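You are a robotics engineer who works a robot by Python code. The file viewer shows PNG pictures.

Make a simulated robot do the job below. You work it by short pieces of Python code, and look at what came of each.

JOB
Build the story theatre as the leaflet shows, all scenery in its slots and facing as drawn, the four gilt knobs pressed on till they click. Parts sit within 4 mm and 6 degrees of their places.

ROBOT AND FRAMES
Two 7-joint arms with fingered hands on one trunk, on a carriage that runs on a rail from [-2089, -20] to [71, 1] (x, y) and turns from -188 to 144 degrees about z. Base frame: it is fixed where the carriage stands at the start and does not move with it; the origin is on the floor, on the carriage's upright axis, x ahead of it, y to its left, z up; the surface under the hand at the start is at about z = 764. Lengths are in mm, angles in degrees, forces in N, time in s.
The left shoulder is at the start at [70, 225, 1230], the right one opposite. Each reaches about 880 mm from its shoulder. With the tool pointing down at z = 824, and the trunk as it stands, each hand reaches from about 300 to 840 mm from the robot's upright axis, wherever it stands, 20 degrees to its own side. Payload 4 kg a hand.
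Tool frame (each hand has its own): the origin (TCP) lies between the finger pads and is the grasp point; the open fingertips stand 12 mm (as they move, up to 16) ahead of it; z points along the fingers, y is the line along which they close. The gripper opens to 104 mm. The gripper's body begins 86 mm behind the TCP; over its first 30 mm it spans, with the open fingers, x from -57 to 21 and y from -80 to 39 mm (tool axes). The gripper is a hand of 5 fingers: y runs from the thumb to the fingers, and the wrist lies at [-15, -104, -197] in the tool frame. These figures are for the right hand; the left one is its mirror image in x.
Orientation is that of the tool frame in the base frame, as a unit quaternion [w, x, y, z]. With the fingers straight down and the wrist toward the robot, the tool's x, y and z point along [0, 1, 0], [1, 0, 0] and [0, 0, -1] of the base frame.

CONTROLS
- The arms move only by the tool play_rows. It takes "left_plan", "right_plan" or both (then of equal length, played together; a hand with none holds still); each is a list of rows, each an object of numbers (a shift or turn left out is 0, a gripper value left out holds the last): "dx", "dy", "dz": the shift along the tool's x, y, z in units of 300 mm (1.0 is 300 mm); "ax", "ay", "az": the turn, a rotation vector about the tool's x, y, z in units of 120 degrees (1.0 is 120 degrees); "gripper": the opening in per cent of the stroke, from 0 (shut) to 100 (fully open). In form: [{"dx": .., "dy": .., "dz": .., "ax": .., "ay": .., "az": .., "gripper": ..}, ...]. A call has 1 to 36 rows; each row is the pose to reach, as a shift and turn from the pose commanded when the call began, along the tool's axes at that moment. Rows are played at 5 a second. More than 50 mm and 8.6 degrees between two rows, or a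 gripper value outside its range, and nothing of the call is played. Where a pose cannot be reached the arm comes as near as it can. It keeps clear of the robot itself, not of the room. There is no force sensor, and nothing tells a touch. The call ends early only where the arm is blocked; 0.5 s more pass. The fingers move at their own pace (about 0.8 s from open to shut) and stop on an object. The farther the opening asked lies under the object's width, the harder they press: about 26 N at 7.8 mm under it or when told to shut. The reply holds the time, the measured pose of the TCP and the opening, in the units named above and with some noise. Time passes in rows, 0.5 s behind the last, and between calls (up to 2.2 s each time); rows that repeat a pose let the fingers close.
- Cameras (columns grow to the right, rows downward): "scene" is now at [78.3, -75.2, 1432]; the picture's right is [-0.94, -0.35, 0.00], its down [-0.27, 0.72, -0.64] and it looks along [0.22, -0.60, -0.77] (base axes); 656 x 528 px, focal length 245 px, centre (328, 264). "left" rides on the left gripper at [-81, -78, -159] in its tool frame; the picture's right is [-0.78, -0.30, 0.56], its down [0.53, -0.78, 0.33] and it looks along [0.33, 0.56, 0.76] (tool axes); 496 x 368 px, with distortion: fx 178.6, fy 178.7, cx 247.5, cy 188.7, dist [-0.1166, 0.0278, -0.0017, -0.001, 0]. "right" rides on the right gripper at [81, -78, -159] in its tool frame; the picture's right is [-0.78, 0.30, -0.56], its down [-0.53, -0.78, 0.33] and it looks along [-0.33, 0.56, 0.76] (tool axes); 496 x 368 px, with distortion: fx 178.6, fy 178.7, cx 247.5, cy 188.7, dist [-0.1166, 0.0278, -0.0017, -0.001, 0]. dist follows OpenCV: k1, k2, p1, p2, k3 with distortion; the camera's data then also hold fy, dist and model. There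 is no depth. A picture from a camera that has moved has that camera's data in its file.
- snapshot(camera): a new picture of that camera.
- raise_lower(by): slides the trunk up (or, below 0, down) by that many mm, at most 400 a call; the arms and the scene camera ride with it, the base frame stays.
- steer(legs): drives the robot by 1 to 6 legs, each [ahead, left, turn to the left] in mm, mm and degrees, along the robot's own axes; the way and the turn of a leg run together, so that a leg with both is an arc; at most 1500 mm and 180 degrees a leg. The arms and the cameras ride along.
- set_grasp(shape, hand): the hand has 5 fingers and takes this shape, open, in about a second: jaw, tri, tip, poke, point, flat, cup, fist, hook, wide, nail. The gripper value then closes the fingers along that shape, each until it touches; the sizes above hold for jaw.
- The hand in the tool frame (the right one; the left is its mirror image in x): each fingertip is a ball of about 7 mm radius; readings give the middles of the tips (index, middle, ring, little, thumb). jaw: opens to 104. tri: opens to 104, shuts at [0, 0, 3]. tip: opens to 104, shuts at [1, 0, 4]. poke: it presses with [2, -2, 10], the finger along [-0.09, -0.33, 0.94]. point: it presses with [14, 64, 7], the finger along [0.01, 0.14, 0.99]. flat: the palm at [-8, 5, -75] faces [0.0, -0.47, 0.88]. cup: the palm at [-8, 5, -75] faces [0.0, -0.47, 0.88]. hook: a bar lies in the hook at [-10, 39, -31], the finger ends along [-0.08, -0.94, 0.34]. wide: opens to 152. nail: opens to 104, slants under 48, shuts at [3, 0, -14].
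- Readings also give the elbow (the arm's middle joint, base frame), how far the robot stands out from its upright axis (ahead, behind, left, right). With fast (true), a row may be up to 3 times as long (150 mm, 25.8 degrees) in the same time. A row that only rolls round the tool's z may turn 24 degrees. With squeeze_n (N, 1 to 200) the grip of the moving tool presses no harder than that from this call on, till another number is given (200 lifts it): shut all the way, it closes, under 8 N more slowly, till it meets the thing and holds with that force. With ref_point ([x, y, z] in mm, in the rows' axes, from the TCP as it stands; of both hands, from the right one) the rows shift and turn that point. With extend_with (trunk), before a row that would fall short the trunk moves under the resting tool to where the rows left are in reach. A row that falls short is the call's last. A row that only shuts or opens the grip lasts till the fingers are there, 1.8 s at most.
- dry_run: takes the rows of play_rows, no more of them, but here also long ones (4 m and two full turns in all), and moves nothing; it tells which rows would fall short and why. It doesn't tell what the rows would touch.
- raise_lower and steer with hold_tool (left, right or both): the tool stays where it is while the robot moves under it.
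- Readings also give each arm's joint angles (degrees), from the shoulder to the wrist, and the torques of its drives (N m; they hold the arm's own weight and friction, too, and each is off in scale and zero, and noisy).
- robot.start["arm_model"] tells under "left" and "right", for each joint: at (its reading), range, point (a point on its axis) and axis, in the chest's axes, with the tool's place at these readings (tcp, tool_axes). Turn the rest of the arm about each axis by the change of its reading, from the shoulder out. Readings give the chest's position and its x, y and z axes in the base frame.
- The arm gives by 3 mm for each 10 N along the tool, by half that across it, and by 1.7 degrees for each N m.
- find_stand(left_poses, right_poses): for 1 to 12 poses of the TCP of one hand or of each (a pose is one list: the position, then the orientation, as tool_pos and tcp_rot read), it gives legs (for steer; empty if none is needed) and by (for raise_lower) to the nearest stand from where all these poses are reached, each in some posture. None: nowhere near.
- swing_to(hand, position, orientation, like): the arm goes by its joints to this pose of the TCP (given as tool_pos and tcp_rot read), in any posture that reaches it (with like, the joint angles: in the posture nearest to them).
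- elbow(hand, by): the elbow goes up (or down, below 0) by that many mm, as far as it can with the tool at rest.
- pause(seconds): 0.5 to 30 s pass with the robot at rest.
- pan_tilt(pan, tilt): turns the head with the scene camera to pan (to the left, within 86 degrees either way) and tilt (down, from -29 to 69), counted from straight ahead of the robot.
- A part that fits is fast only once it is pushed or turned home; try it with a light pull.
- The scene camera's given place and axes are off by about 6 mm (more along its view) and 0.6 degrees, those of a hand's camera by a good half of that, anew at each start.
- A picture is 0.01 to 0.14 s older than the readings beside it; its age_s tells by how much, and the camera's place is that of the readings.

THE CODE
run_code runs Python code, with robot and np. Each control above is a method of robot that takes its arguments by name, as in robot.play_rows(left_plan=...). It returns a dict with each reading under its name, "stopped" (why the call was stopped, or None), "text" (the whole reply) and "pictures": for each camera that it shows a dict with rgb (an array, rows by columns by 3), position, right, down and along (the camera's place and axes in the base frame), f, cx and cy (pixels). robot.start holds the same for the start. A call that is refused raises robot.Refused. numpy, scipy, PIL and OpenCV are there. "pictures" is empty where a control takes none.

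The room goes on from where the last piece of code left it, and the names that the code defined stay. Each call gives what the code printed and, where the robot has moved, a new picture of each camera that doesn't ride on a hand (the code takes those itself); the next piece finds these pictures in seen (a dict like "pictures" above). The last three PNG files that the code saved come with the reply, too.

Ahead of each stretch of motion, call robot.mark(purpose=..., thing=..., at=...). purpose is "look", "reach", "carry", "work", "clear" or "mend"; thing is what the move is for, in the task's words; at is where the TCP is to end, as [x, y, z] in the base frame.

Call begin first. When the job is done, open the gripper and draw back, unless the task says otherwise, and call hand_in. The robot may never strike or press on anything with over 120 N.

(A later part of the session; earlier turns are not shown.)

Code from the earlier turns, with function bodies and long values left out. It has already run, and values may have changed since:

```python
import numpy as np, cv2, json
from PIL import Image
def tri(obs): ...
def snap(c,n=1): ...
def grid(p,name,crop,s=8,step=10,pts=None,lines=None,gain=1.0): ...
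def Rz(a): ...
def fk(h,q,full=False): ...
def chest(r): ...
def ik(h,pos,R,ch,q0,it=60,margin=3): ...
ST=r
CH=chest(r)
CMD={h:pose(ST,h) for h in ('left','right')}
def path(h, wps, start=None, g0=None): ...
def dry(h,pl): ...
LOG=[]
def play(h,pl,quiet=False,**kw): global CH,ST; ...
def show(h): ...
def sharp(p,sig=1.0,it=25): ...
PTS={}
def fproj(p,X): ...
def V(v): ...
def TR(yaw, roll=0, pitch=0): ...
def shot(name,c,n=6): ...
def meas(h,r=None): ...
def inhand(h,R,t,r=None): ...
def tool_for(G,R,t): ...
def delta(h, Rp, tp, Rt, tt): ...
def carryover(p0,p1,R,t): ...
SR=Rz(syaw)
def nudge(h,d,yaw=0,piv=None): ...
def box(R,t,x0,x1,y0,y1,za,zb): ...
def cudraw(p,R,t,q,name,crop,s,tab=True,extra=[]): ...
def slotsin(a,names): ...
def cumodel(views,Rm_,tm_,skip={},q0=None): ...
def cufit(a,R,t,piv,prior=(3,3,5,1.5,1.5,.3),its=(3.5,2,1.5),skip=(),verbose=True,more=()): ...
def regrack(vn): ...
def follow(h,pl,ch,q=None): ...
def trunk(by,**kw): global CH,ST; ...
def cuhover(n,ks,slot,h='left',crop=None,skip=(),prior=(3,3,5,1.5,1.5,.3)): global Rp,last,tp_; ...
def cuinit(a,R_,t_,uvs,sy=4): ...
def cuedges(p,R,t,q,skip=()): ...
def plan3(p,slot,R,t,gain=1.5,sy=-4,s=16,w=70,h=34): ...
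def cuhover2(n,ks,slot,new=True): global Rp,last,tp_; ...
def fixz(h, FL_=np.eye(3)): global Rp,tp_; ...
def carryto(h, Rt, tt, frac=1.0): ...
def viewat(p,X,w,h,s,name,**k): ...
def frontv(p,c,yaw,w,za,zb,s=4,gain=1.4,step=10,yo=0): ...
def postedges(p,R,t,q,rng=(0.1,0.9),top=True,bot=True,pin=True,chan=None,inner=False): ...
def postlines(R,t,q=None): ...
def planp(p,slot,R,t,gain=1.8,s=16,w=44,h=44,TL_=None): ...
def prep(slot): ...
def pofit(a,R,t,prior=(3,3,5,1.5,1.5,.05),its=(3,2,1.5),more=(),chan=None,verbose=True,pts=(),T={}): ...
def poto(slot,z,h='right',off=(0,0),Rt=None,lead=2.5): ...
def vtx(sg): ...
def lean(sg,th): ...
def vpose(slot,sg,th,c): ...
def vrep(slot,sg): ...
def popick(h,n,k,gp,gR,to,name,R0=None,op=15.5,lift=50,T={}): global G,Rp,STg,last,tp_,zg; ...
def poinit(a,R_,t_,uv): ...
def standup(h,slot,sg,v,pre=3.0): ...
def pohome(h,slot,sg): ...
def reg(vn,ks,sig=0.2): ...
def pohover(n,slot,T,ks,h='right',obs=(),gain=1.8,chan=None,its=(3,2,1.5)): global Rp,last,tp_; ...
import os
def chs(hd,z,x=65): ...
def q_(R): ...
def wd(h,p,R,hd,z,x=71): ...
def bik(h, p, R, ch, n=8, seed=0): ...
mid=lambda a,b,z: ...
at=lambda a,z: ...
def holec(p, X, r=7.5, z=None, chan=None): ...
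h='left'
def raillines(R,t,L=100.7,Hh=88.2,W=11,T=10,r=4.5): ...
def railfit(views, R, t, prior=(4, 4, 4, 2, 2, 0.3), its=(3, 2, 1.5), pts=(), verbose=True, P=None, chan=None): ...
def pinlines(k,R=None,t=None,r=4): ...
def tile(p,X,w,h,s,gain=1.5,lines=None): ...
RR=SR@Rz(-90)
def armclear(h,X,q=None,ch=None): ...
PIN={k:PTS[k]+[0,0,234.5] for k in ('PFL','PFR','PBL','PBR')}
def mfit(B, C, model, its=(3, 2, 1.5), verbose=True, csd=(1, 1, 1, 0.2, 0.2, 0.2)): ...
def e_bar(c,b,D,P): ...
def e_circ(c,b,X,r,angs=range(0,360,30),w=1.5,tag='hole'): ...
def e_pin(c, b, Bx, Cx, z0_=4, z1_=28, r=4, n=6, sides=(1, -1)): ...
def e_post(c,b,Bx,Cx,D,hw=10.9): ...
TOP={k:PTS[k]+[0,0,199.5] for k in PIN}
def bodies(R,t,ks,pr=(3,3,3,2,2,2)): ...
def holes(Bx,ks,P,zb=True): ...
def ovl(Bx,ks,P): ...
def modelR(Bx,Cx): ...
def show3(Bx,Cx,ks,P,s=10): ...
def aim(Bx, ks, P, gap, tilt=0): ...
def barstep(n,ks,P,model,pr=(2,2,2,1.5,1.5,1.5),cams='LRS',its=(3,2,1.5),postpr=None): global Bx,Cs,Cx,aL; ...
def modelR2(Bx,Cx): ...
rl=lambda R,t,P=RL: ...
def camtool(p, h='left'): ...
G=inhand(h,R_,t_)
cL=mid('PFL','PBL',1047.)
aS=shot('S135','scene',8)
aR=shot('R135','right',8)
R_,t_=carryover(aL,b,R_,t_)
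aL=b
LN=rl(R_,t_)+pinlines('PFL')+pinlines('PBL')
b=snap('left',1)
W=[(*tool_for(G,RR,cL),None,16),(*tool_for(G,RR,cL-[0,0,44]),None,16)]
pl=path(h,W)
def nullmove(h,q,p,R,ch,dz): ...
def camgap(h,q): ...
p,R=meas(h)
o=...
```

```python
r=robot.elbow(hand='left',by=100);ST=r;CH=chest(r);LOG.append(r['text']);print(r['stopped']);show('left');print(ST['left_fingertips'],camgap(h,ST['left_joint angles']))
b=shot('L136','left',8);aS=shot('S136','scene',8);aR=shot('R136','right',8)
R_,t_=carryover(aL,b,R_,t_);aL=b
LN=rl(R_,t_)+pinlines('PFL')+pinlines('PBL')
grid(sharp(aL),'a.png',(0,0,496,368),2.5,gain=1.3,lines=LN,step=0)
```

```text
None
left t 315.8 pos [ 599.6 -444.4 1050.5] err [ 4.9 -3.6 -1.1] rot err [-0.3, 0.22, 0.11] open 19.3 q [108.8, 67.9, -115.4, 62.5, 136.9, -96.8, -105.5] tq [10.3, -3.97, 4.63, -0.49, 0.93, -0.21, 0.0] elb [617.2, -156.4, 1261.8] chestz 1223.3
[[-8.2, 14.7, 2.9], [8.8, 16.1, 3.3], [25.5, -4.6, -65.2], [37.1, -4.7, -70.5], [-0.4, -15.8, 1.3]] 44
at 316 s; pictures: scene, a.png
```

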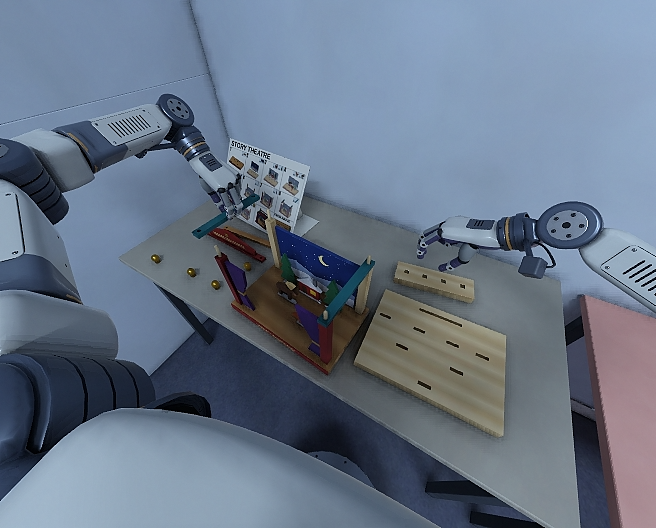

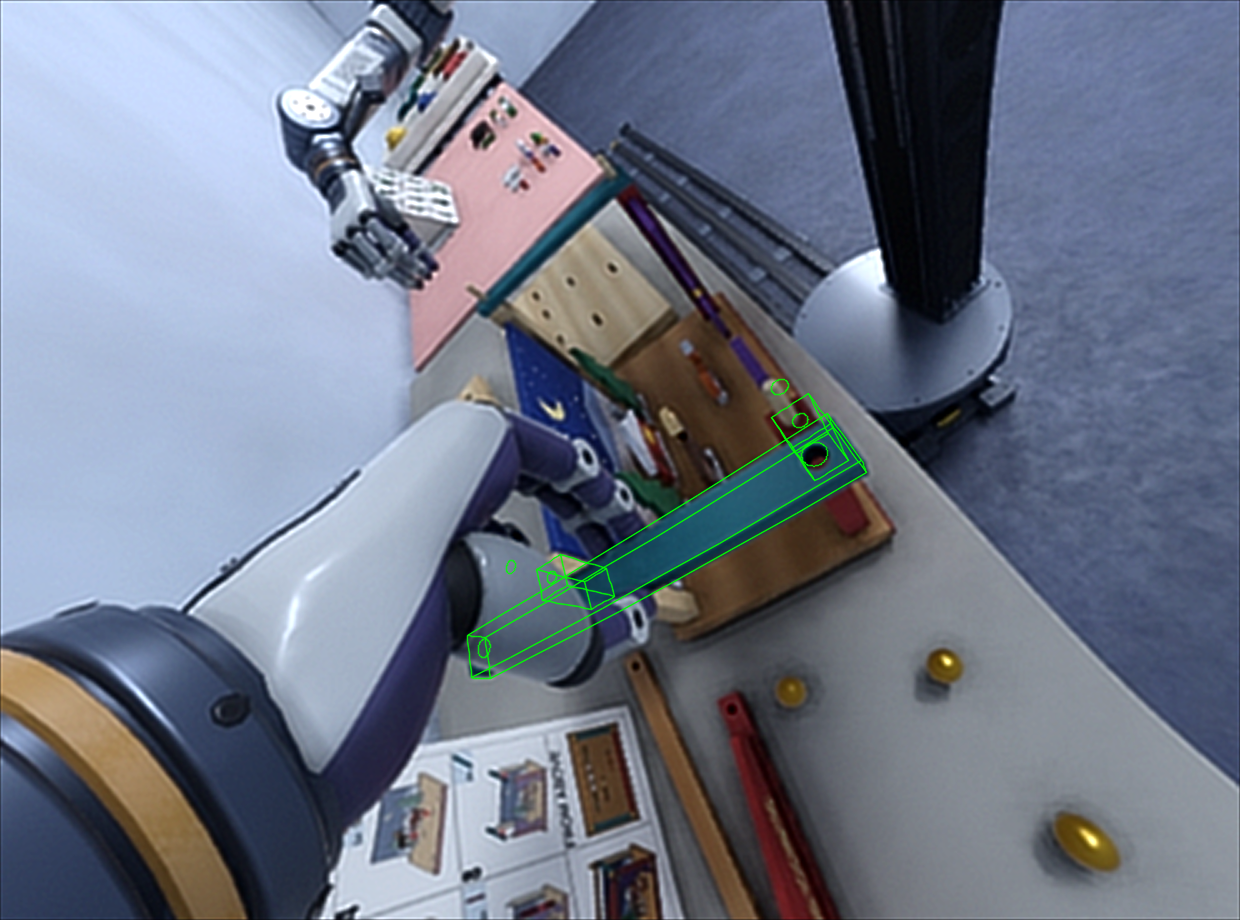

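```python
RL=dict(L=99.8,H=87.8,W=11,T=12);TE=(-1,.3,1)
def modelL(Bx,Cx,zp=(8,28)):
    m=e_bar('L','bar',{'b+':(.03,.42,10),'t-':(.03,.42,10),'et-':(.2,.8,4)},RL)+e_circ('L','bar',(-RL['H'],0,0),4.6)
    m+=e_pin('L','PFL',Bx,Cx,1,7,n=3)+e_post('L','PFL',Bx,Cx,dict(back=(.02,.3,5),far=(.2,.8,6)))+e_post('L','PBL',Bx,Cx,dict(back=(.35,.9,0),near=(.3,.9,0),far=(.35,.9,6)))
    m+=e_bar('R','bar',{'b-1':(.12,.35,6),'b-2':(.62,.88,6),'t+1':(.05,.35,6),'t+2':(.65,.95,6),'et+':(.2,.8,0),'v--':(.2,.8,3),'v+-':(.2,.8,3)},RL)
    m+=e_pin('R','PFL',Bx,Cx,*zp)+e_pin('R','PBL',Bx,Cx,*zp)+e_post('R','PFL',Bx,Cx,dict(far=(.03,.12,3),back=(.03,.3,5)))+e_post('R','PBL',Bx,Cx,dict(back=(.03,.2,4),far=(.03,.2,4)))
    m+=e_bar('S','bar',{'t+':(.05,.4,8),'b-':(.12,.38,6),'t+2':(.78,.95,4),'b-2':(.72,.88,3),'eb-':(.2,.8,3)},RL)+e_circ('S','bar',(-RL['H'],0,0),4.6,w=1)+e_pin('S','PFL',Bx,Cx,3,14,n=4)+e_post('S','PFL',Bx,Cx,dict(far=(.03,.5,6)))+e_post('S','PBL',Bx,Cx,dict(far=(.1,.7,8)))
    return [e for e in m if e[4]['n']]
ks=('PFL','PBL');Cs={'L':sharp(aL),'R':aR,'S':aS}
Bx,Cx=mfit(bodies(R_,t_,ks),Cs,lambda B,C:[e for e in modelL(B,C) if not(e[0]=='L' and e[4]['tag'] in('far','back'))]);holes(Bx,ks,RL)
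w=delta(h,*Bx['bar'],*aim(Bx,ks,RL,7));print(w[0]-CMD[h][0])
play(h,path(h,[(w[0]+[8,0,3],w[1],None,22),(*w,None,9)]));print(ST['left_fingertips'],camgap(h,ST['left_joint angles']))
o=barstep('137',ks,RL,modelL)
```

```text
L:bar:b+ 10 -0.10/0.17; L:bar:t- 10 0.13/0.13; L:bar:et- 4 0.51/0.05; L:bar:hole 12 0.00/0.22; L:PFL:pin+1 3 0.03/0.07; L:PFL:pin-1 3 0.03/0.17; R:bar:b-1 6 -0.00/0.02; R:bar:b-2 6 0.03/0.03; R:bar:t+1 6 -0.04/0.03; R:bar:t+2 6 0.02/0.05; R:bar:v-- 3 -0.06/0.01; R:bar:v+- 3 -0.07/0.02; R:PFL:pin+1 6 0.13/0.10; R:PFL:pin-1 6 -0.20/0.30; R:PBL:pin+1 6 1.47/0.03; R:PBL:pin-1 6 -1.30/0.05; R:PFL:far 3 -0.18/0.06; R:PFL:back 2 -0.28/0.43; R:PBL:back 4 -0.24/0.20; R:PBL:far 2 0.22/0.03; S:bar:t+ 8 0.01/0.06; S:bar:b- 6 0.12/0.11; S:bar:t+2 4 -0.20/0.11; S:bar:b-2 3 0.15/0.02; S:bar:eb- 3 0.17/0.05; S:bar:hole 9 0.19/0.15; S:PFL:pin+1 4 0.16/0.13; S:PFL:pin-1 4 0.10/0.08; S:PFL:far 6 0.25/0.09; S:PBL:far 8 0.06/0.08
cams {'L': [1.03, 1.74, 0.19, 0.07, -0.05, -0.11], 'R': [-0.2, 0.08, -0.19, -0.02, 0.09, 0.06], 'S': [-0.15, -0.41, -0.04, 0.05, -0.08, -0.08]}
bar eul [-90.5  -2.3  -0.7] centre [ 597.  -443.9 1050.3]
PFL hole bottom - pin tip [50.  -1.5 10.7]  top of post - nominal [-0.1 -1.2 -0. ]
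PBL hole bottom - pin tip [49.3 -1.5 12.9]  top of post - nominal [-0.8 -0.5  0. ]
[-50.    4.7  -4.7]
left t 316.7 pos [ 549.9 -437.3 1046. ] err [ 5.2 -1.2 -0.9] rot err [0.03, -0.23, -0.15] open 19.3 q [110.1, 70.7, -113.8, 76.5, 133.1, -90.8, -95.4] tq [9.94, -4.1, 5.19, -0.98, 1.02, -0.13, -0.02] elb [620.5, -140.5, 1262.5] chestz 1223.4
[[-8.2, 14.7, 2.9], [8.8, 16.1, 3.3], [25.5, -4.6, -65.2], [37.1, -4.7, -70.5], [-0.4, -15.8, 1.3]] 44
L:bar:b+ 9 -0.05/0.15; L:bar:t- 10 0.14/0.27; L:bar:et- 4 0.40/0.03; L:bar:hole 12 -0.16/0.19; L:PFL:pin+1 3 0.14/0.13; L:PFL:pin-1 3 -0.69/0.15; L:PFL:back 4 -0.05/0.25; L:PFL:far 6 -0.23/0.40; L:PBL:far 5 -0.01/0.24; R:bar:b-1 6 -0.01/0.05; R:bar:b-2 6 0.03/0.03; R:bar:t+1 6 -0.00/0.05; R:bar:t+2 6 0.05/0.03; R:bar:v-- 3 0.09/0.02; R:bar:v+- 3 -0.06/0.02; R:PFL:pin+1 6 0.13/0.10; R:PFL:pin-1 6 -0.42/0.32; R:PBL:pin+1 6 0.14/0.04; R:PBL:pin-1 6 -0.94/0.02; R:PFL:far 3 -0.32/0.02; R:PFL:back 2 -0.45/0.45; R:PBL:back 4 -0.36/0.13; R:PBL:far 3 0.04/0.11; S:bar:t+ 8 0.09/0.24; S:bar:b- 6 0.07/0.17; S:bar:t+2 4 -0.15/0.04; S:bar:b-2 3 0.13/0.45; S:bar:eb- 3 -0.01/0.07; S:bar:hole 12 0.20/0.15; S:PFL:pin+1 4 0.17/0.07; S:PFL:pin-1 4 0.05/0.11; S:PFL:far 6 0.22/0.15; S:PBL:far 8 0.03/0.27
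cams {'L': [0.67, 1.08, 0.17, 0.21, -0.12, -0.03], 'R': [0.18, 0.18, -0.36, -0.01, 0.13, 0.03], 'S': [-0.26, -0.25, 0.1, -0.05, -0.02, -0.05]}
bar eul [-90.4  -0.1   0.4] centre [ 549.  -437.8 1046.2]
PFL hole bottom - pin tip [2.4 1.8 8.3]  top of post - nominal [-0.2 -1.7  0. ]
PBL hole bottom - pin tip [2.4 2.3 7. ]  top of post - nominal [-1.7 -1.   0. ]
at 317 s; pictures: scene, a.png
```

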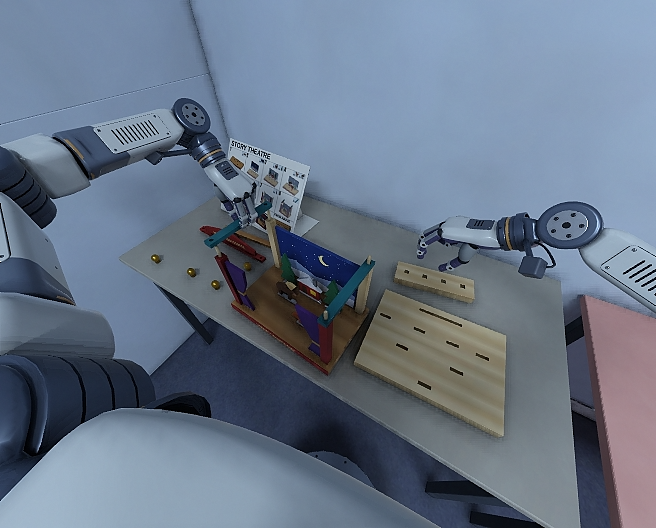

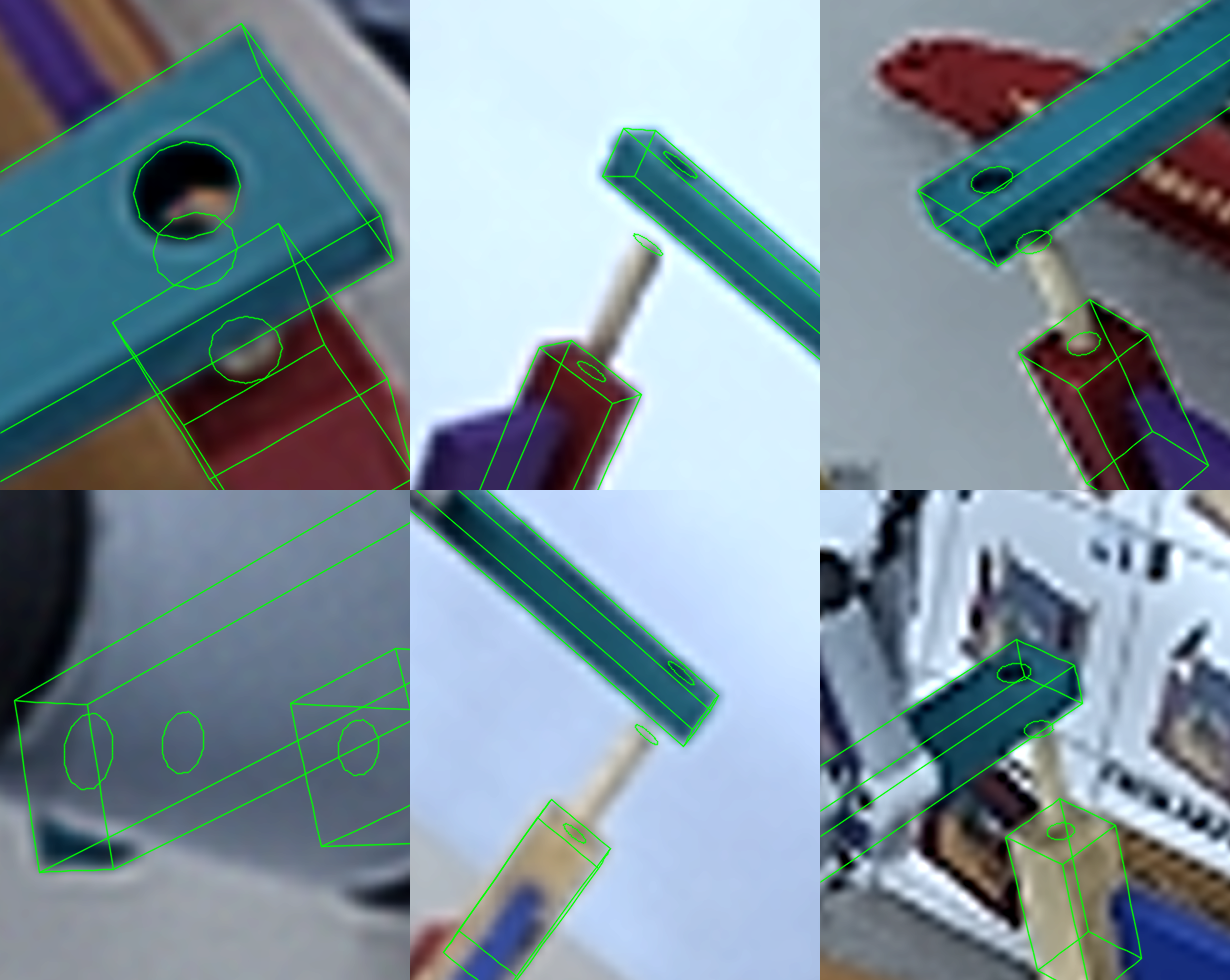

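```python
play(h,path(h,[(*nudge(h,(-2.3,-1.8,-5)),None,4)]));print(ST['left_fingertips'])
def modelL2(Bx,Cx):
    m=[e for e in modelL(Bx,Cx,zp=(8,24)) if not(e[0]=='R' and e[1]=='PBL' and e[4]['tag'].startswith('pin')) and not(e[0]=='L' and e[4]['tag'].startswith('pin'))]
    return m
o=barstep('138',ks,RL,modelL2)
grid(Cs['L'],'b.png',(305,160,355,215),20,gain=1.8,lines=ovl(Bx,ks,RL) if False else None,step=0)
```

```text
left t 317.3 pos [ 546.7 -438.4 1041.1] err [ 4.4 -0.7 -0.8] rot err [0.19, -0.07, -0.14] open 19.3 q [109.2, 70.4, -113.8, 76.6, 133.3, -89.9, -95.6] tq [10.32, -4.01, 4.98, -0.77, 0.96, -0.06, -0.02] elb [622.1, -141.2, 1257.4] chestz 1223.4
[[-8.2, 14.7, 2.9], [8.8, 16.1, 3.3], [25.5, -4.6, -65.2], [37.1, -4.7, -70.5], [-0.4, -15.8, 1.3]]
L:bar:b+ 9 -0.19/0.30; L:bar:t- 10 0.12/0.17; L:bar:et- 4 0.35/0.04; L:bar:hole 12 -0.02/0.16; L:PFL:back 4 0.02/0.26; L:PFL:far 6 -0.18/0.32; L:PBL:far 6 0.07/0.96; R:bar:b-1 6 -0.01/0.02; R:bar:b-2 6 0.07/0.05; R:bar:t+1 6 -0.02/0.06; R:bar:t+2 6 -0.00/0.05; R:bar:v-- 3 -0.03/0.03; R:bar:v+- 3 -0.16/0.07; R:PFL:pin+1 6 0.23/0.05; R:PFL:pin-1 6 -0.34/0.09; R:PFL:far 3 -0.26/0.02; R:PFL:back 2 -0.39/0.42; R:PBL:back 4 -0.17/0.11; R:PBL:far 3 0.30/0.05; S:bar:t+ 8 0.22/0.65; S:bar:b- 5 0.04/0.10; S:bar:t+2 4 -0.20/0.09; S:bar:b-2 3 0.00/0.47; S:bar:eb- 3 0.10/0.03; S:bar:hole 12 0.14/0.17; S:PFL:pin+1 4 -0.25/0.85; S:PFL:pin-1 4 0.24/0.49; S:PFL:far 6 0.08/0.03; S:PBL:far 8 0.05/0.25
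cams {'L': [0.6, 1.37, 0.39, 0.3, -0.09, -0.04], 'R': [0.27, 0.1, -0.52, 0.0, 0.16, -0.01], 'S': [-0.15, -0.26, -0.02, -0.07, 0.01, -0.03]}
bar eul [-90.3   0.    0.5] centre [ 546.2 -439.5 1039.3]
PFL hole bottom - pin tip [-0.3  0.8  1.5]  top of post - nominal [-0.5 -2.3  0. ]
PBL hole bottom - pin tip [-0.5  0.1 -0.1]  top of post - nominal [-1.4 -0.8  0. ]
at 317 s; pictures: scene, a.png, b.png
```

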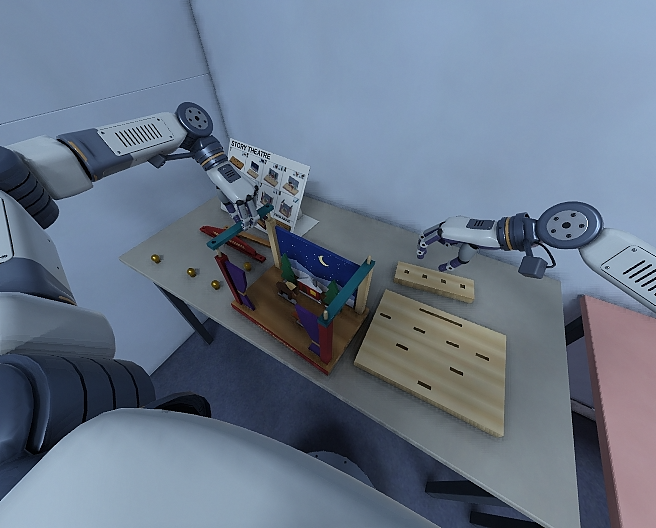

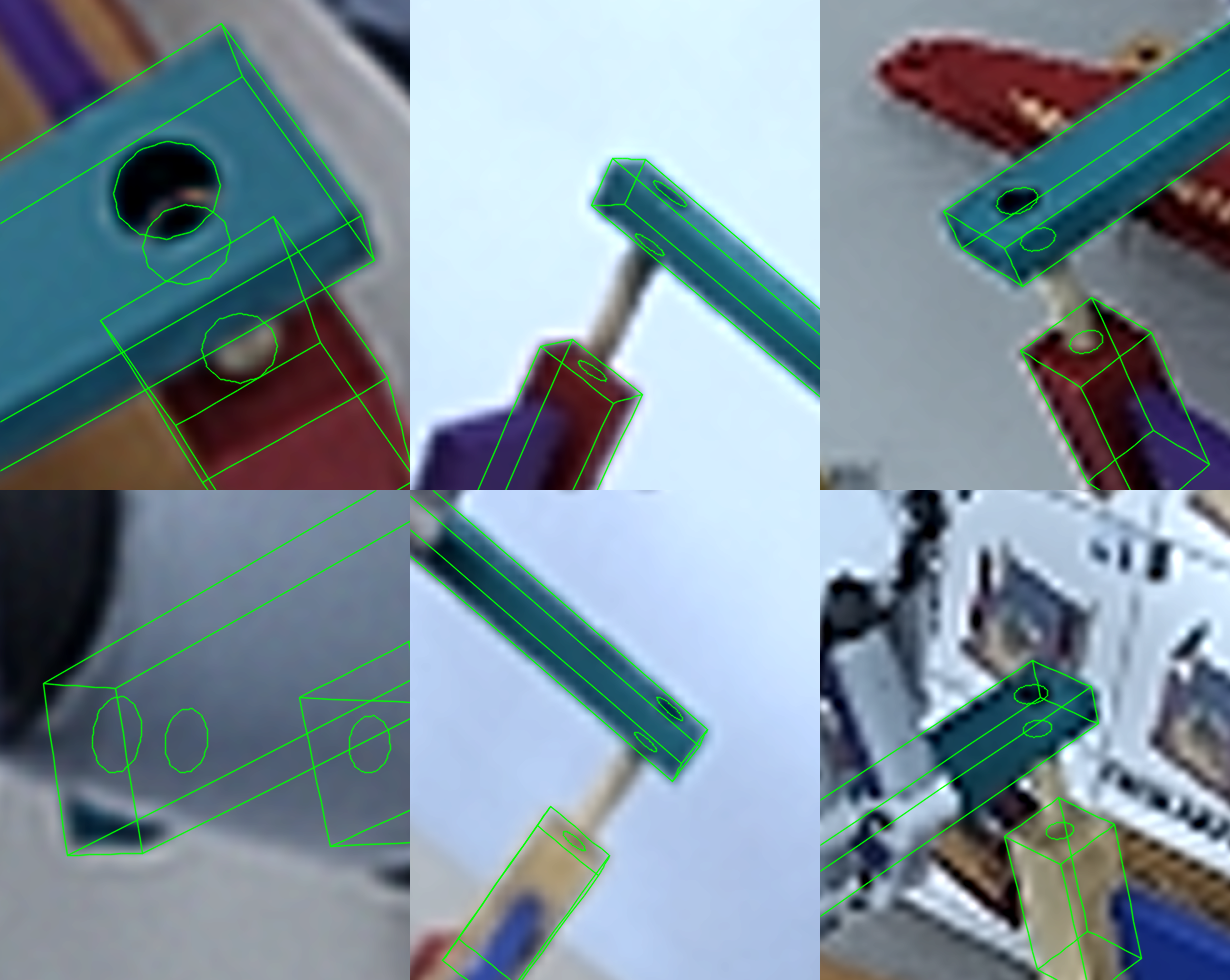

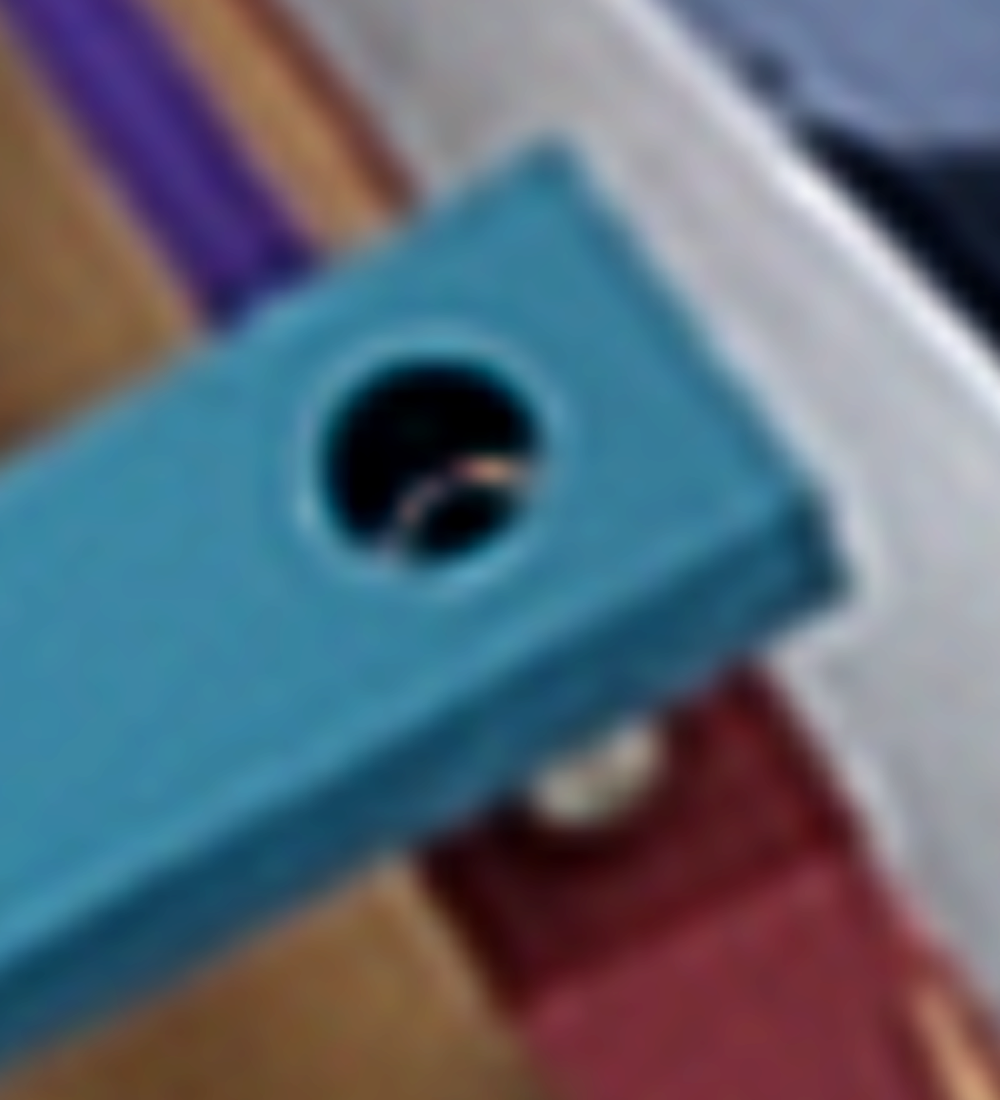

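```python
play(h,path(h,[(*nudge(h,(0.2,-0.2,-7)),None,2.4)]));print(ST['left_fingertips'])
def modelL3(Bx,Cx):
    return [e for e in modelL(Bx,Cx,zp=(6,15)) if not(e[1]=='PBL' and e[4]['tag'].startswith('pin')) and not(e[0] in'LS' and (e[4]['tag'].startswith('pin') or e[4]['tag']=='hole'))]
o=barstep('139',ks,RL,modelL3,pr=(3,3,3,2,2,2))
Image.fromarray(np.hstack([tile(Cs['L'],TOP['PFL']+[0,0,30],36,36,12,1.6),tile(Cs['S'],TOP['PBL']+[0,0,30],36,36,12,1.4),tile(Cs['R'],TOP['PBL']+[0,0,30],36,36,12,1.2)])).save('b.png');os.remove('t.png')
```

```text
left t 318.2 pos [ 547.4 -439.4 1034.1] err [ 4.9 -1.4 -0.8] rot err [0.11, 0.01, -0.14] open 19.3 q [110.6, 70.0, -116.9, 76.6, 134.3, -88.6, -96.6] tq [10.1, -4.35, 5.14, -0.7, 0.89, -0.08, -0.04] elb [620.5, -144.8, 1263.3] chestz 1221.5
[[-8.2, 14.7, 2.9], [8.8, 16.1, 3.3], [25.5, -4.6, -65.2], [37.1, -4.7, -70.5], [-0.4, -15.8, 1.3]]
L:bar:b+ 10 -0.09/0.61; L:bar:t- 10 0.01/0.17; L:bar:et- 4 0.05/0.04; L:PFL:back 5 0.08/0.49; L:PFL:far 6 -0.12/0.21; L:PBL:far 4 0.02/0.11; R:bar:b-1 6 -0.02/0.04; R:bar:b-2 6 0.00/0.03; R:bar:t+1 6 0.01/0.07; R:bar:t+2 6 0.05/0.05; R:bar:v-- 3 -0.04/0.02; R:bar:v+- 3 -0.23/0.03; R:PFL:pin+1 6 0.26/0.05; R:PFL:pin-1 6 -0.31/0.06; R:PFL:far 3 -0.18/0.06; R:PFL:back 2 -0.40/0.46; R:PBL:back 4 -0.16/0.10; R:PBL:far 4 0.18/0.03; S:bar:t+ 7 0.05/0.16; S:bar:b- 6 0.03/0.20; S:bar:t+2 4 -0.23/0.14; S:bar:b-2 2 0.38/0.22; S:bar:eb- 3 0.05/0.02; S:PFL:far 6 0.01/0.08; S:PBL:far 8 -0.01/0.08
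cams {'L': [0.47, 0.26, 0.27, 0.37, -0.08, -0.0], 'R': [0.33, 0.21, -0.23, -0.03, 0.06, 0.05], 'S': [0.06, -0.12, 0.06, -0.09, -0.05, 0.02]}
bar eul [-90.4  -0.4   0.3] centre [ 546.5 -439.3 1033.6]
PFL hole bottom - pin tip [ 0.2  0.3 -4.4]  top of post - nominal [-0.5 -1.6  0. ]
PBL hole bottom - pin tip [-0.5 -0.4 -5.5]  top of post - nominal [-1.2 -0.1  0. ]
at 318 s; pictures: scene, a.png, b.png
```

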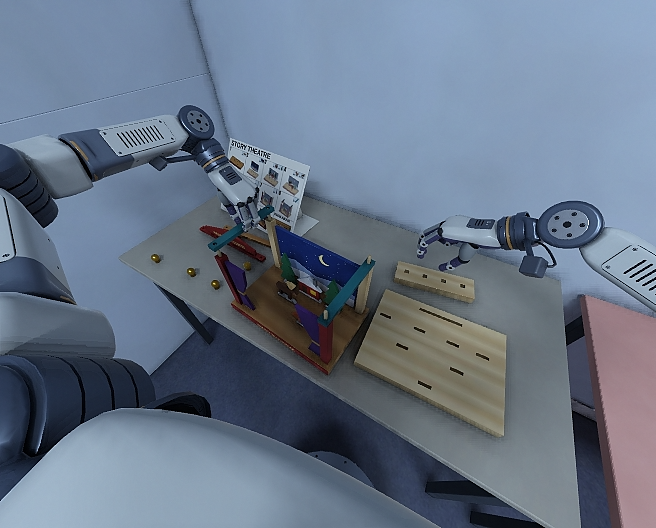

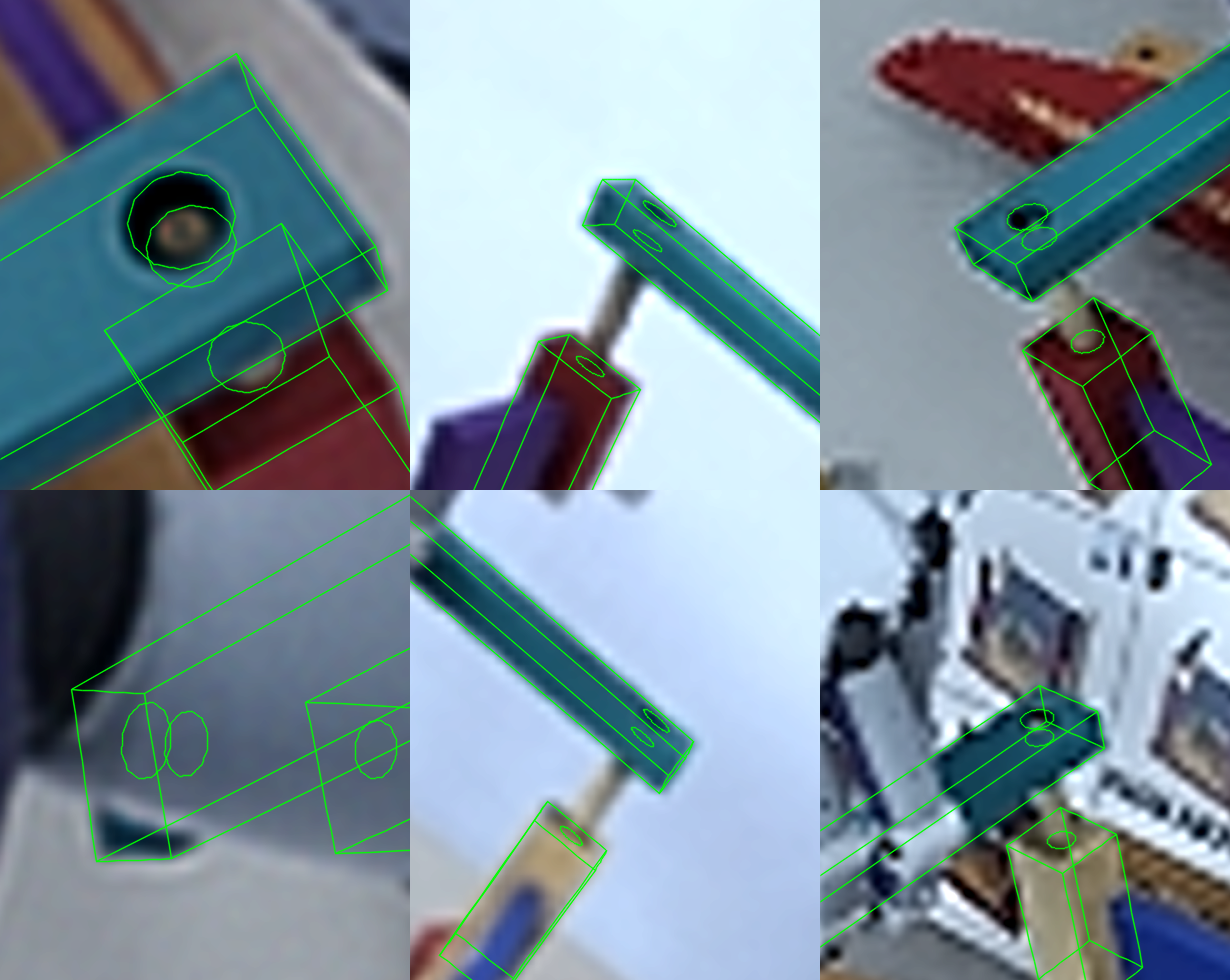

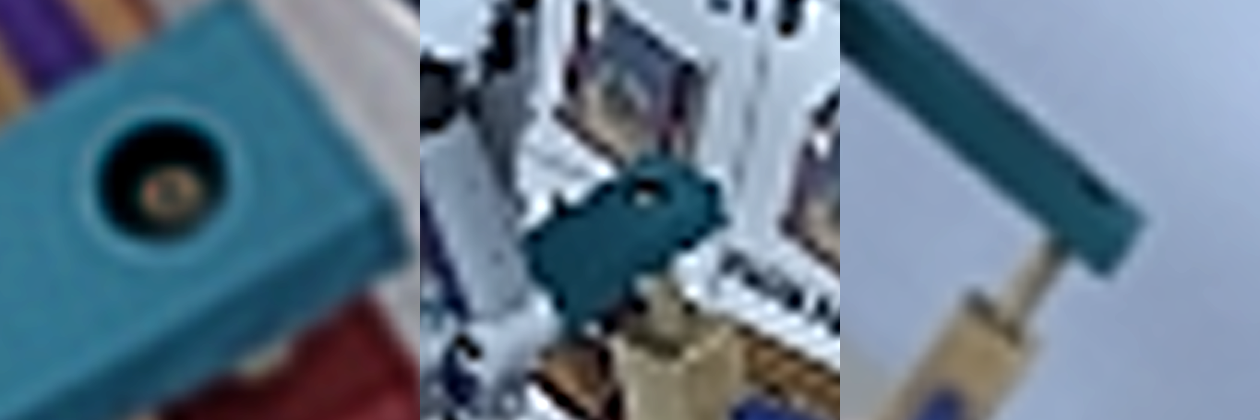

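```python
play(h,path(h,[(*nudge(h,(0.3,0.3,-23)),None,8),(*nudge(h,(0.3,0.3,-31)),None,4)]));print(ST['left_fingertips'])
aR=shot('R140','right',8);aS=shot('S140','scene',8);aL=shot('L140','left',8)
LN=rl(RR,mid('PFL','PBL',1003.5))
viewat(aR,mid('PFL','PBL',1003.5),100,80,11,'a.png',gain=1.3,lines=LN,step=0)
viewat(aS,mid('PFL','PBL',1003.5),100,80,10,'b.png',gain=1.6,lines=LN,step=0)
```

```text
left t 319.7 pos [ 545.  -438.6 1005.6] err [ 2.2 -0.9  1.7] rot err [-0.29, 0.1, -0.15] open 19.8 q [106.7, 70.0, -116.6, 76.5, 134.2, -85.5, -98.9] tq [8.18, -3.39, 4.05, -0.84, 0.28, 0.06, -0.11] elb [621.6, -145.1, 1250.7] chestz 1221.6
[[-8.2, 14.7, 2.9], [9.1, 14.8, 3.2], [25.5, -4.6, -65.2], [37.1, -4.7, -70.5], [-0.8, -16.8, 2.9]]
at 320 s; pictures: scene, a.png, b.png
```

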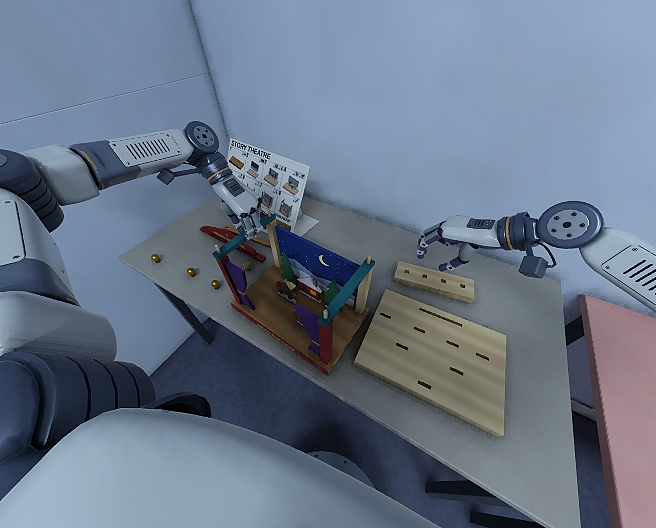

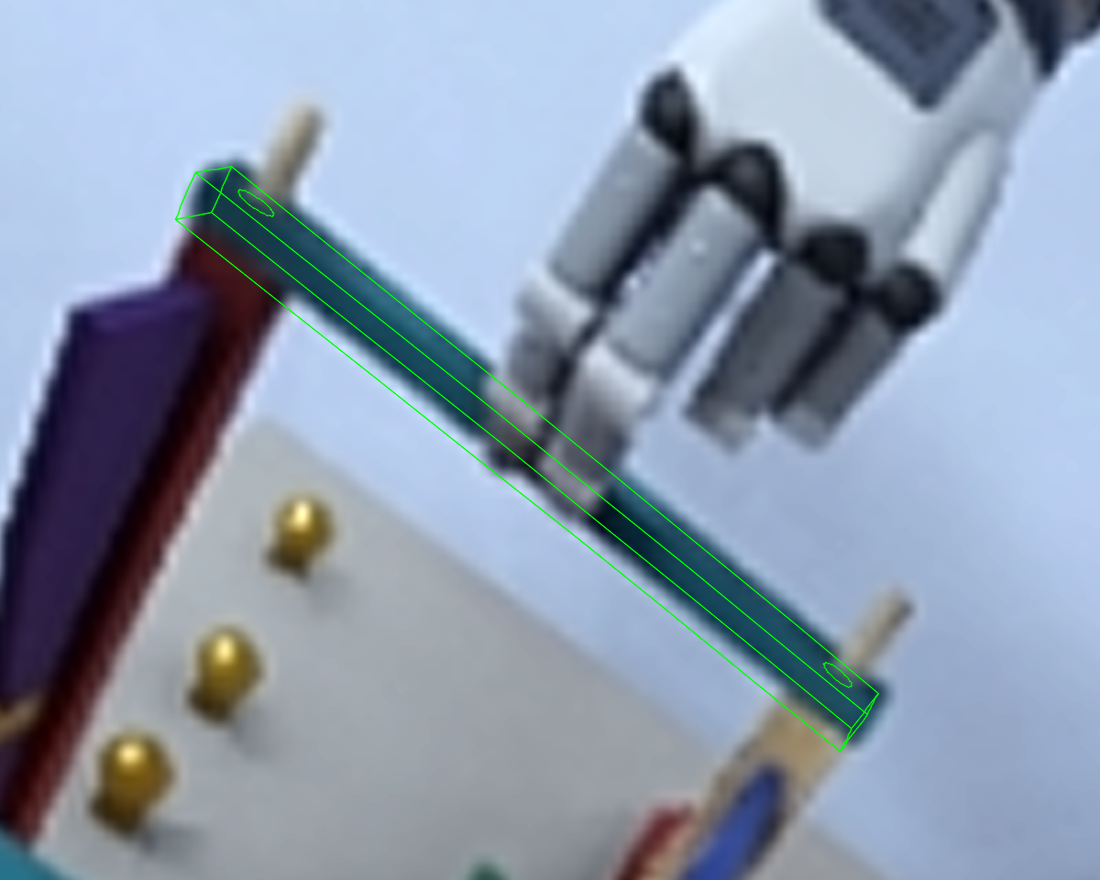

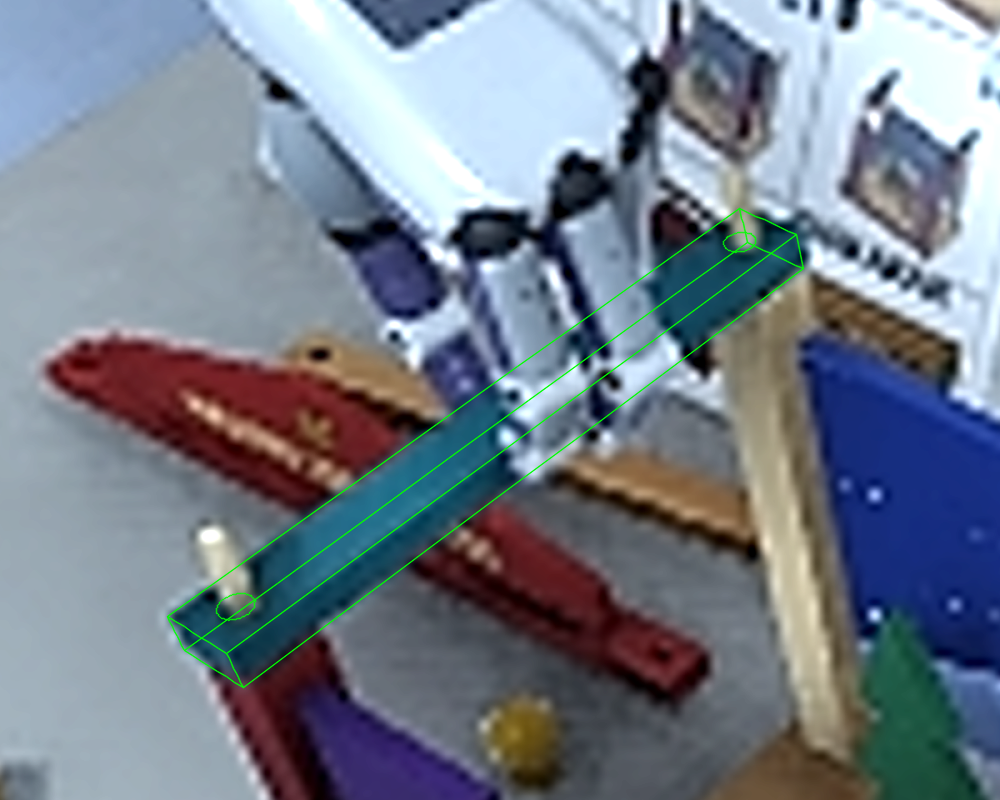

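```python
def multihole(X,ns):
    obs=[]
    for n in ns:
        p=V(n);p=sharp(p) if n[0]=='L' else p
        try:
            c,d=holec(p,np.array(X,float));ok=7.3<d<11.5 and np.linalg.norm(c-X)<5;print(n,c,round(d,1),ok,end='; ')
            if ok: obs.append((p,fproj(p,c[None])[0]))
        except Exception as e: print(n,'x',end='; ')
    r=tri(obs);print('\n ->',r);return r[0]
M1=multihole([875,-594.5,775.5],['L3','L131l','L95','L96','L94','L93','L127'])
M2=multihole([561,-616.5,775.5],['L119','L95','L96','L94','L93','L136','L135','L131l'])
H2=multihole([639.5,-534.5,775.5],['L119','L95','L96','L94','L93','L136','L131l','L132'])
H1=multihole([955,-543,775.5],['L127','L128','L130','L94','L93','L103','L99'])
print(np.linalg.norm(M1-M2),np.linalg.norm(H1-H2))
OBS_=np.array([PIN['PFL'],PIN['PBL']]+[PTS['PFL']+SR@[11,y,z] for y in(12,-20,-60,-100,-140,-188) for z in(211.5,)]+[PTS['PFL']+SR@[11,11,z] for z in(100,150,180)])
def clear2(h,q,ch,O=None):
    O=OBS_ if O is None else O
    T_,RT,pts,axs=fk(h,np.array(q,float),True);W_=lambda x:ch[0]+ch[1]@x
    u=(pts[5]-pts[4])/np.linalg.norm(pts[5]-pts[4]);segs=[(W_(pts[1]),W_(pts[3])),(W_(pts[5]-300*u),W_(pts[5])),(W_(pts[3]),W_(pts[4]))];o=[]
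    for A,B in segs:
        t=np.clip((O-A)@(B-A)/((B-A)@(B-A)),0,1);o.append(np.linalg.norm(A+t[:,None]*(B-A)-O,axis=1).min())
    return round(min(o))
cM=(M1+M2)/2;yM=np.degrees(np.arctan2(*(M1-M2)[1::-1]));print(cM,yM)
q0=np.array([53,60,-33,30,69,-43,-40.])
for z in (1000,1060,1120,1180,1220):
  for off,roll,pitch in ((0,0,1.5),(0,8,1.5),(0,0,8),(25,8,5),(25,15,5)):
    ch=chs(-84.4,z);p=cM+Rz(yM)@[off,0,0];R=TR(yM,roll,pitch);q,e=ik(h,p,R,ch,q0)
    if e>1: continue
    o=[(clear2(h,q,ch),q)]
    for dz in(-60,-30,30,60): qq=nullmove(h,q,p,R,ch,dz);o.append((clear2(h,qq,ch),qq))
    print(z,off,roll,pitch,'elbow angle',round(q[3]),'clear',[a for a,b in o])
```

```text
L3 [ 875.  -595.5  775.5] 8.6 True; L131l [ 875.9 -594.4  775.5] 9.4 True; L95 [ 876.1 -595.7  775.5] 9.6 True; L96 [ 874.1 -594.5  775.5] 9.8 True; L94 [ 873.  -597.2  775.5] 6.4 False; L93 [ 872.2 -596.1  775.5] 6.0 False; L127 [ 875.6 -595.5  775.5] 8.7 True; 
 -> (array([ 876.2, -595.6,  774.5]), [0.2, 0.5, 0.7, 0.8, 0.6])
L119 [ 560.8 -615.3  775.5] 9.4 True; L95 [ 560.6 -616.7  775.5] 9.4 True; L96 [ 569.2 -615.2  775.5] 8.2 False; L94 [ 560.3 -615.   775.5] 8.3 True; L93 [ 560.5 -615.5  775.5] 8.7 True; L136 [ 557.5 -617.4  775.5] 9.6 True; L135 [ 558.5 -617.3  775.5] 9.1 True; L131l [ 561.5 -615.3  775.5] 9.3 True; 
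 -> (array([ 560. , -615.7,  776.4]), [1.2, 0.7, 0.9, 0.5, 2.3, 1.5, 1.7])
L119 [ 638.8 -534.7  775.5] 9.1 True; L95 [ 639.1 -535.5  775.5] 9.5 True; L96 [ 638.4 -534.8  775.5] 8.8 True; L94 [ 638.6 -535.1  775.5] 8.7 True; L93 [ 638.8 -535.   775.5] 9.3 True; L136 [ 636.4 -537.2  775.5] 9.5 True; L131l [ 639.5 -534.6  775.5] 9.1 True; L132 [ 638.9 -533.4  775.5] 9.3 True; 
 -> (array([ 638.5, -535.2,  775.1]), [0.3, 0.7, 0.4, 0.2, 0.4, 2.8, 0.9, 1.1])
L127 [ 954.6 -542.6  775.5] 8.9 True; L128 [ 953.1 -542.5  775.5] 11.7 False; L130 [ 951.5 -528.3  775.5] 6.4 False; L94 [ 963.3 -532.2  775.5] 9.4 False; L93 [ 954.3 -552.   775.5] 8.9 False; L103 [ 956.2 -541.8  775.5] 7.5 True; L99 [ 962.2 -533.8  775.5] 7.9 False; 
 -> (array([ 955.7, -542.4,  775.2]), [0.8, 0.8])
316.8310763144012 317.23116091838887
[ 718.1 -605.6  775.4] 3.6355091374409936
1000 0 0 1.5 elbow angle 47 clear [85, 12, 57, 96, 99]
1000 0 8 1.5 elbow angle 55 clear [81, 23, 64, 90, 93]
1000 0 0 8 elbow angle 54 clear [101, 32, 80, 108, 113]
1000 25 8 5 elbow angle 52 clear [95, 22, 75, 103, 107]
1000 25 15 5 elbow angle 58 clear [89, 47, 76, 96, 99]
1060 0 0 1.5 elbow angle 44 clear [81, 23, 56, 91, 94]
1060 0 8 1.5 elbow angle 52 clear [78, 25, 62, 86, 90]
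1060 0 0 8 elbow angle 51 clear [95, 20, 80, 105, 109]
1060 25 8 5 elbow angle 49 clear [90, 17, 72, 99, 103]
1060 25 15 5 elbow angle 55 clear [86, 46, 72, 93, 97]
1120 0 0 1.5 elbow angle 37 clear [70, 13, 40, 80, 86]
1120 0 8 1.5 elbow angle 47 clear [70, 9, 53, 79, 83]
1120 0 0 8 elbow angle 44 clear [86, 24, 64, 97, 99]
1120 25 8 5 elbow angle 42 clear [81, 16, 60, 90, 94]
1120 25 15 5 elbow angle 49 clear [78, 32, 63, 86, 88]
1180 0 0 1.5 elbow angle 22 clear [44, 12, 12, 68, 73]
1180 0 8 1.5 elbow angle 37 clear [54, 3, 29, 68, 80]
1180 0 0 8 elbow angle 32 clear [68, 21, 21, 80, 88]
1180 25 8 5 elbow angle 30 clear [60, 17, 17, 75, 85]
1180 25 15 5 elbow angle 40 clear [63, 12, 43, 73, 81]
1220 0 8 1.5 elbow angle 25 clear [40, 4, 4, 65, 74]
1220 0 0 8 elbow angle 14 clear [43, 26, 26, 66, 66]
1220 25 8 5 elbow angle 7 clear [41, 41, 41, 41, 41]
1220 25 15 5 elbow angle 29 clear [46, 12, 12, 65, 76]
at 320 s; pictures: none, as the robot has not moved
```

```python
OALL=np.vstack([OBS_,[PIN['PFR'],PIN['PBR']]])
p,R=CMD[h];gM=np.array([cM[0],cM[1],776.]);RM=TR(yM,0,2.5)
for dzt in (-110,-140):
    pl=path(h,[(p+[0,0,28],R,36,30),(p+[40,-5,62],R,36,35),((660,-520,1050),TR(-45,0,2),36,42),(gM+[0,8,-dzt+130],RM,36,42)])
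    o=follow(h,pl,CH);print([(round(m),clear2(h,q,CH)) for q,e,m in o],o[-1][0])
    ch2=(CH[0]+[0,0,dzt],CH[1]);pl2=path(h,[(gM,RM,36,30)],start=(gM+[0,8,130],RM));o2=follow(h,pl2,ch2,o[-1][0]);print('down',clear2(h,o[-1][0],ch2),[(round(m),clear2(h,q,ch2)) for q,e,m in o2],o2[-1][0],ch2[0]+ch2[1]@fk(h,o2[-1][0],True)[2][3])
    pl3=path(h,[(gM+[0,5,200],RM,36,42),((680,-580,1060),TR(0,0,2.5),36,42),((420,-520,1065),TR(-3.8,0,2.5),36,42),((383,-516,1046),TR(-3.8,0,2.5),36,42),((383,-516,1015),TR(-3.8,0,2.5),36,42)],start=(gM,RM));o3=follow(h,pl3,ch2,o2[-1][0])
    print('carry',[(round(m),clear2(h,q,ch2,OALL),camgap(h,q)) for q,e,m in o3],o3[-1][0],ch2[0]+ch2[1]@fk(h,o3[-1][0],True)[2][3])
```

```text
[(27, 231), (23, 249), (18, 265), (21, 267), (24, 268), (27, 269), (26, 269), (26, 270), (25, 270), (25, 269), (26, 266), (27, 263), (28, 260), (26, 256), (24, 252), (22, 248), (19, 244)] [ 107.5   60.4 -127.9   50.5  127.5  -41.4  -25.4]
down 157 [(20, 145), (22, 132), (23, 121), (26, 107), (23, 92)] [  84.6   54.5 -118.4   38.8  140.7  -32.9  -39.3] [ 580.7 -229.8 1082.6]
carry [(24, 114, 107), (21, 132, 107), (19, 151, 107), (18, 170, 107), (18, 190, 106), (17, 206, 106), (16, 222, 106), (15, 237, 106), (13, 235, 107), (11, 230, 107), (9, 226, 107), (8, 225, 107), (8, 227, 107), (8, 234, 107), (8, 244, 107), (8, 244, 107), (6, 221, 107)] [ 145.4   56.8 -141.2  115.5   85.6  -47.5   47.6] [ 583.2 -143.7 1265. ]
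[(27, 231), (23, 249), (18, 265), (21, 267), (24, 268), (27, 269), (26, 269), (26, 270), (25, 270), (25, 269), (26, 269), (28, 268), (28, 267), (26, 266), (24, 265), (22, 264), (19, 262)] [ 111.    60.4 -127.7   50.5  125.3  -44.8  -23.8]
down 151 [(20, 140), (21, 129), (22, 118), (24, 106), (26, 93)] [  89.9   56.3 -120.7   42.4  136.7  -34.2  -35.1] [ 586.8 -222.  1071.5]
carry [(23, 111, 107), (21, 128, 107), (20, 144, 107), (19, 162, 106), (19, 180, 106), (18, 195, 106), (17, 210, 106), (17, 225, 106), (15, 225, 107), (13, 222, 107), (12, 219, 107), (11, 218, 107), (11, 221, 107), (11, 227, 107), (11, 237, 107), (10, 237, 107), (8, 215, 107)] [ 147.3   56.7 -138.6  113.7   90.4  -51.    44. ] [ 582.1 -138.7 1240.2]
at 320 s; pictures: none, as the robot has not moved
```

```python
robot.mark(purpose="clear",thing="second side rail",at=[float(x) for x in p+[40,-5,62]])
play(h,path(h,[(p+[0,0,1.5],R,34)]),quiet=True)
robot.mark(purpose="reach",thing="back beam",at=[float(x) for x in gM])
pl=path(h,[(p+[0,0,28],R,36,30),(p+[40,-5,62],R,36,35),((660,-520,1050),TR(-45,0,2),36,42),(gM+[-3,8,225],RM,36,42)])
play(h,pl);q=ST['left_joint angles'];ch2=(CH[0]+[0,0,-110],CH[1]);print(clear2(h,q,CH),clear2(h,q,ch2))
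shot('R141','right',8);shot('S141','scene',8)
if clear2(h,q,ch2)>100:
    trunk(-110);show(h)
    pl2=path(h,[(gM,RM,36,30)]);o2=follow(h,pl2,CH);print([(round(m),clear2(h,q,CH)) for q,e,m in o2]);print(dry(h,pl2))
aL=shot('L142','left',8);aS=shot('S142','scene',8);aR=shot('R142','right',8)
BM=dict(L=170.3,H=158.3,W=11,T=12);RMm=Rz(yM);tM=np.array([cM[0],cM[1],775.5])
grid(sharp(aL),'a.png',(130,60,496,330),3.3,gain=1.4,lines=rl(RMm,tM,BM),step=0)
grid(aS,'b.png',(100,100,400,380),4,gain=1.4,step=0)
```

```text
left t 324.6 pos [ 719.2 -599.2  998.6] err [ 4.1 -1.6 -2.4] rot err [-0.38, 0.3, 0.03] open 38.6 q [102.5, 60.6, -122.7, 49.5, 126.1, -40.5, -26.0] tq [12.55, -3.47, 3.96, -2.2, 0.35, 0.52, 0.06] elb [602.7, -195.3, 1249.9] chestz 1222.1
231 149
left [   0.    -0.5 -109.7]
right [   1.3    1.  -107.6]
None [64.6, 1.4, 1114.1]
left t 326.5 pos [ 719.2 -599.7  888.9] err [ 4.1 -2.1 -2.4] rot err [-0.38, 0.3, 0.03] open 38.6 q [101.6, 60.7, -121.6, 49.4, 125.5, -40.5, -26.0] tq [12.28, -2.97, 4.32, -2.25, 0.3, 0.67, -0.04] elb [601.6, -198.9, 1139.7] chestz 1114.1
[(26, 136), (27, 123), (30, 108), (27, 91)]
every row is in reach
left fingertips at the last pose, as now bent (base frame): [[716.0, -633.0, 770.0], [733.0, -632.0, 770.0], [747.0, -597.0, 829.0], [757.0, -595.0, 834.0], [720.0, -581.0, 769.0]]
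at 326 s; pictures: scene, a.png, b.png
```

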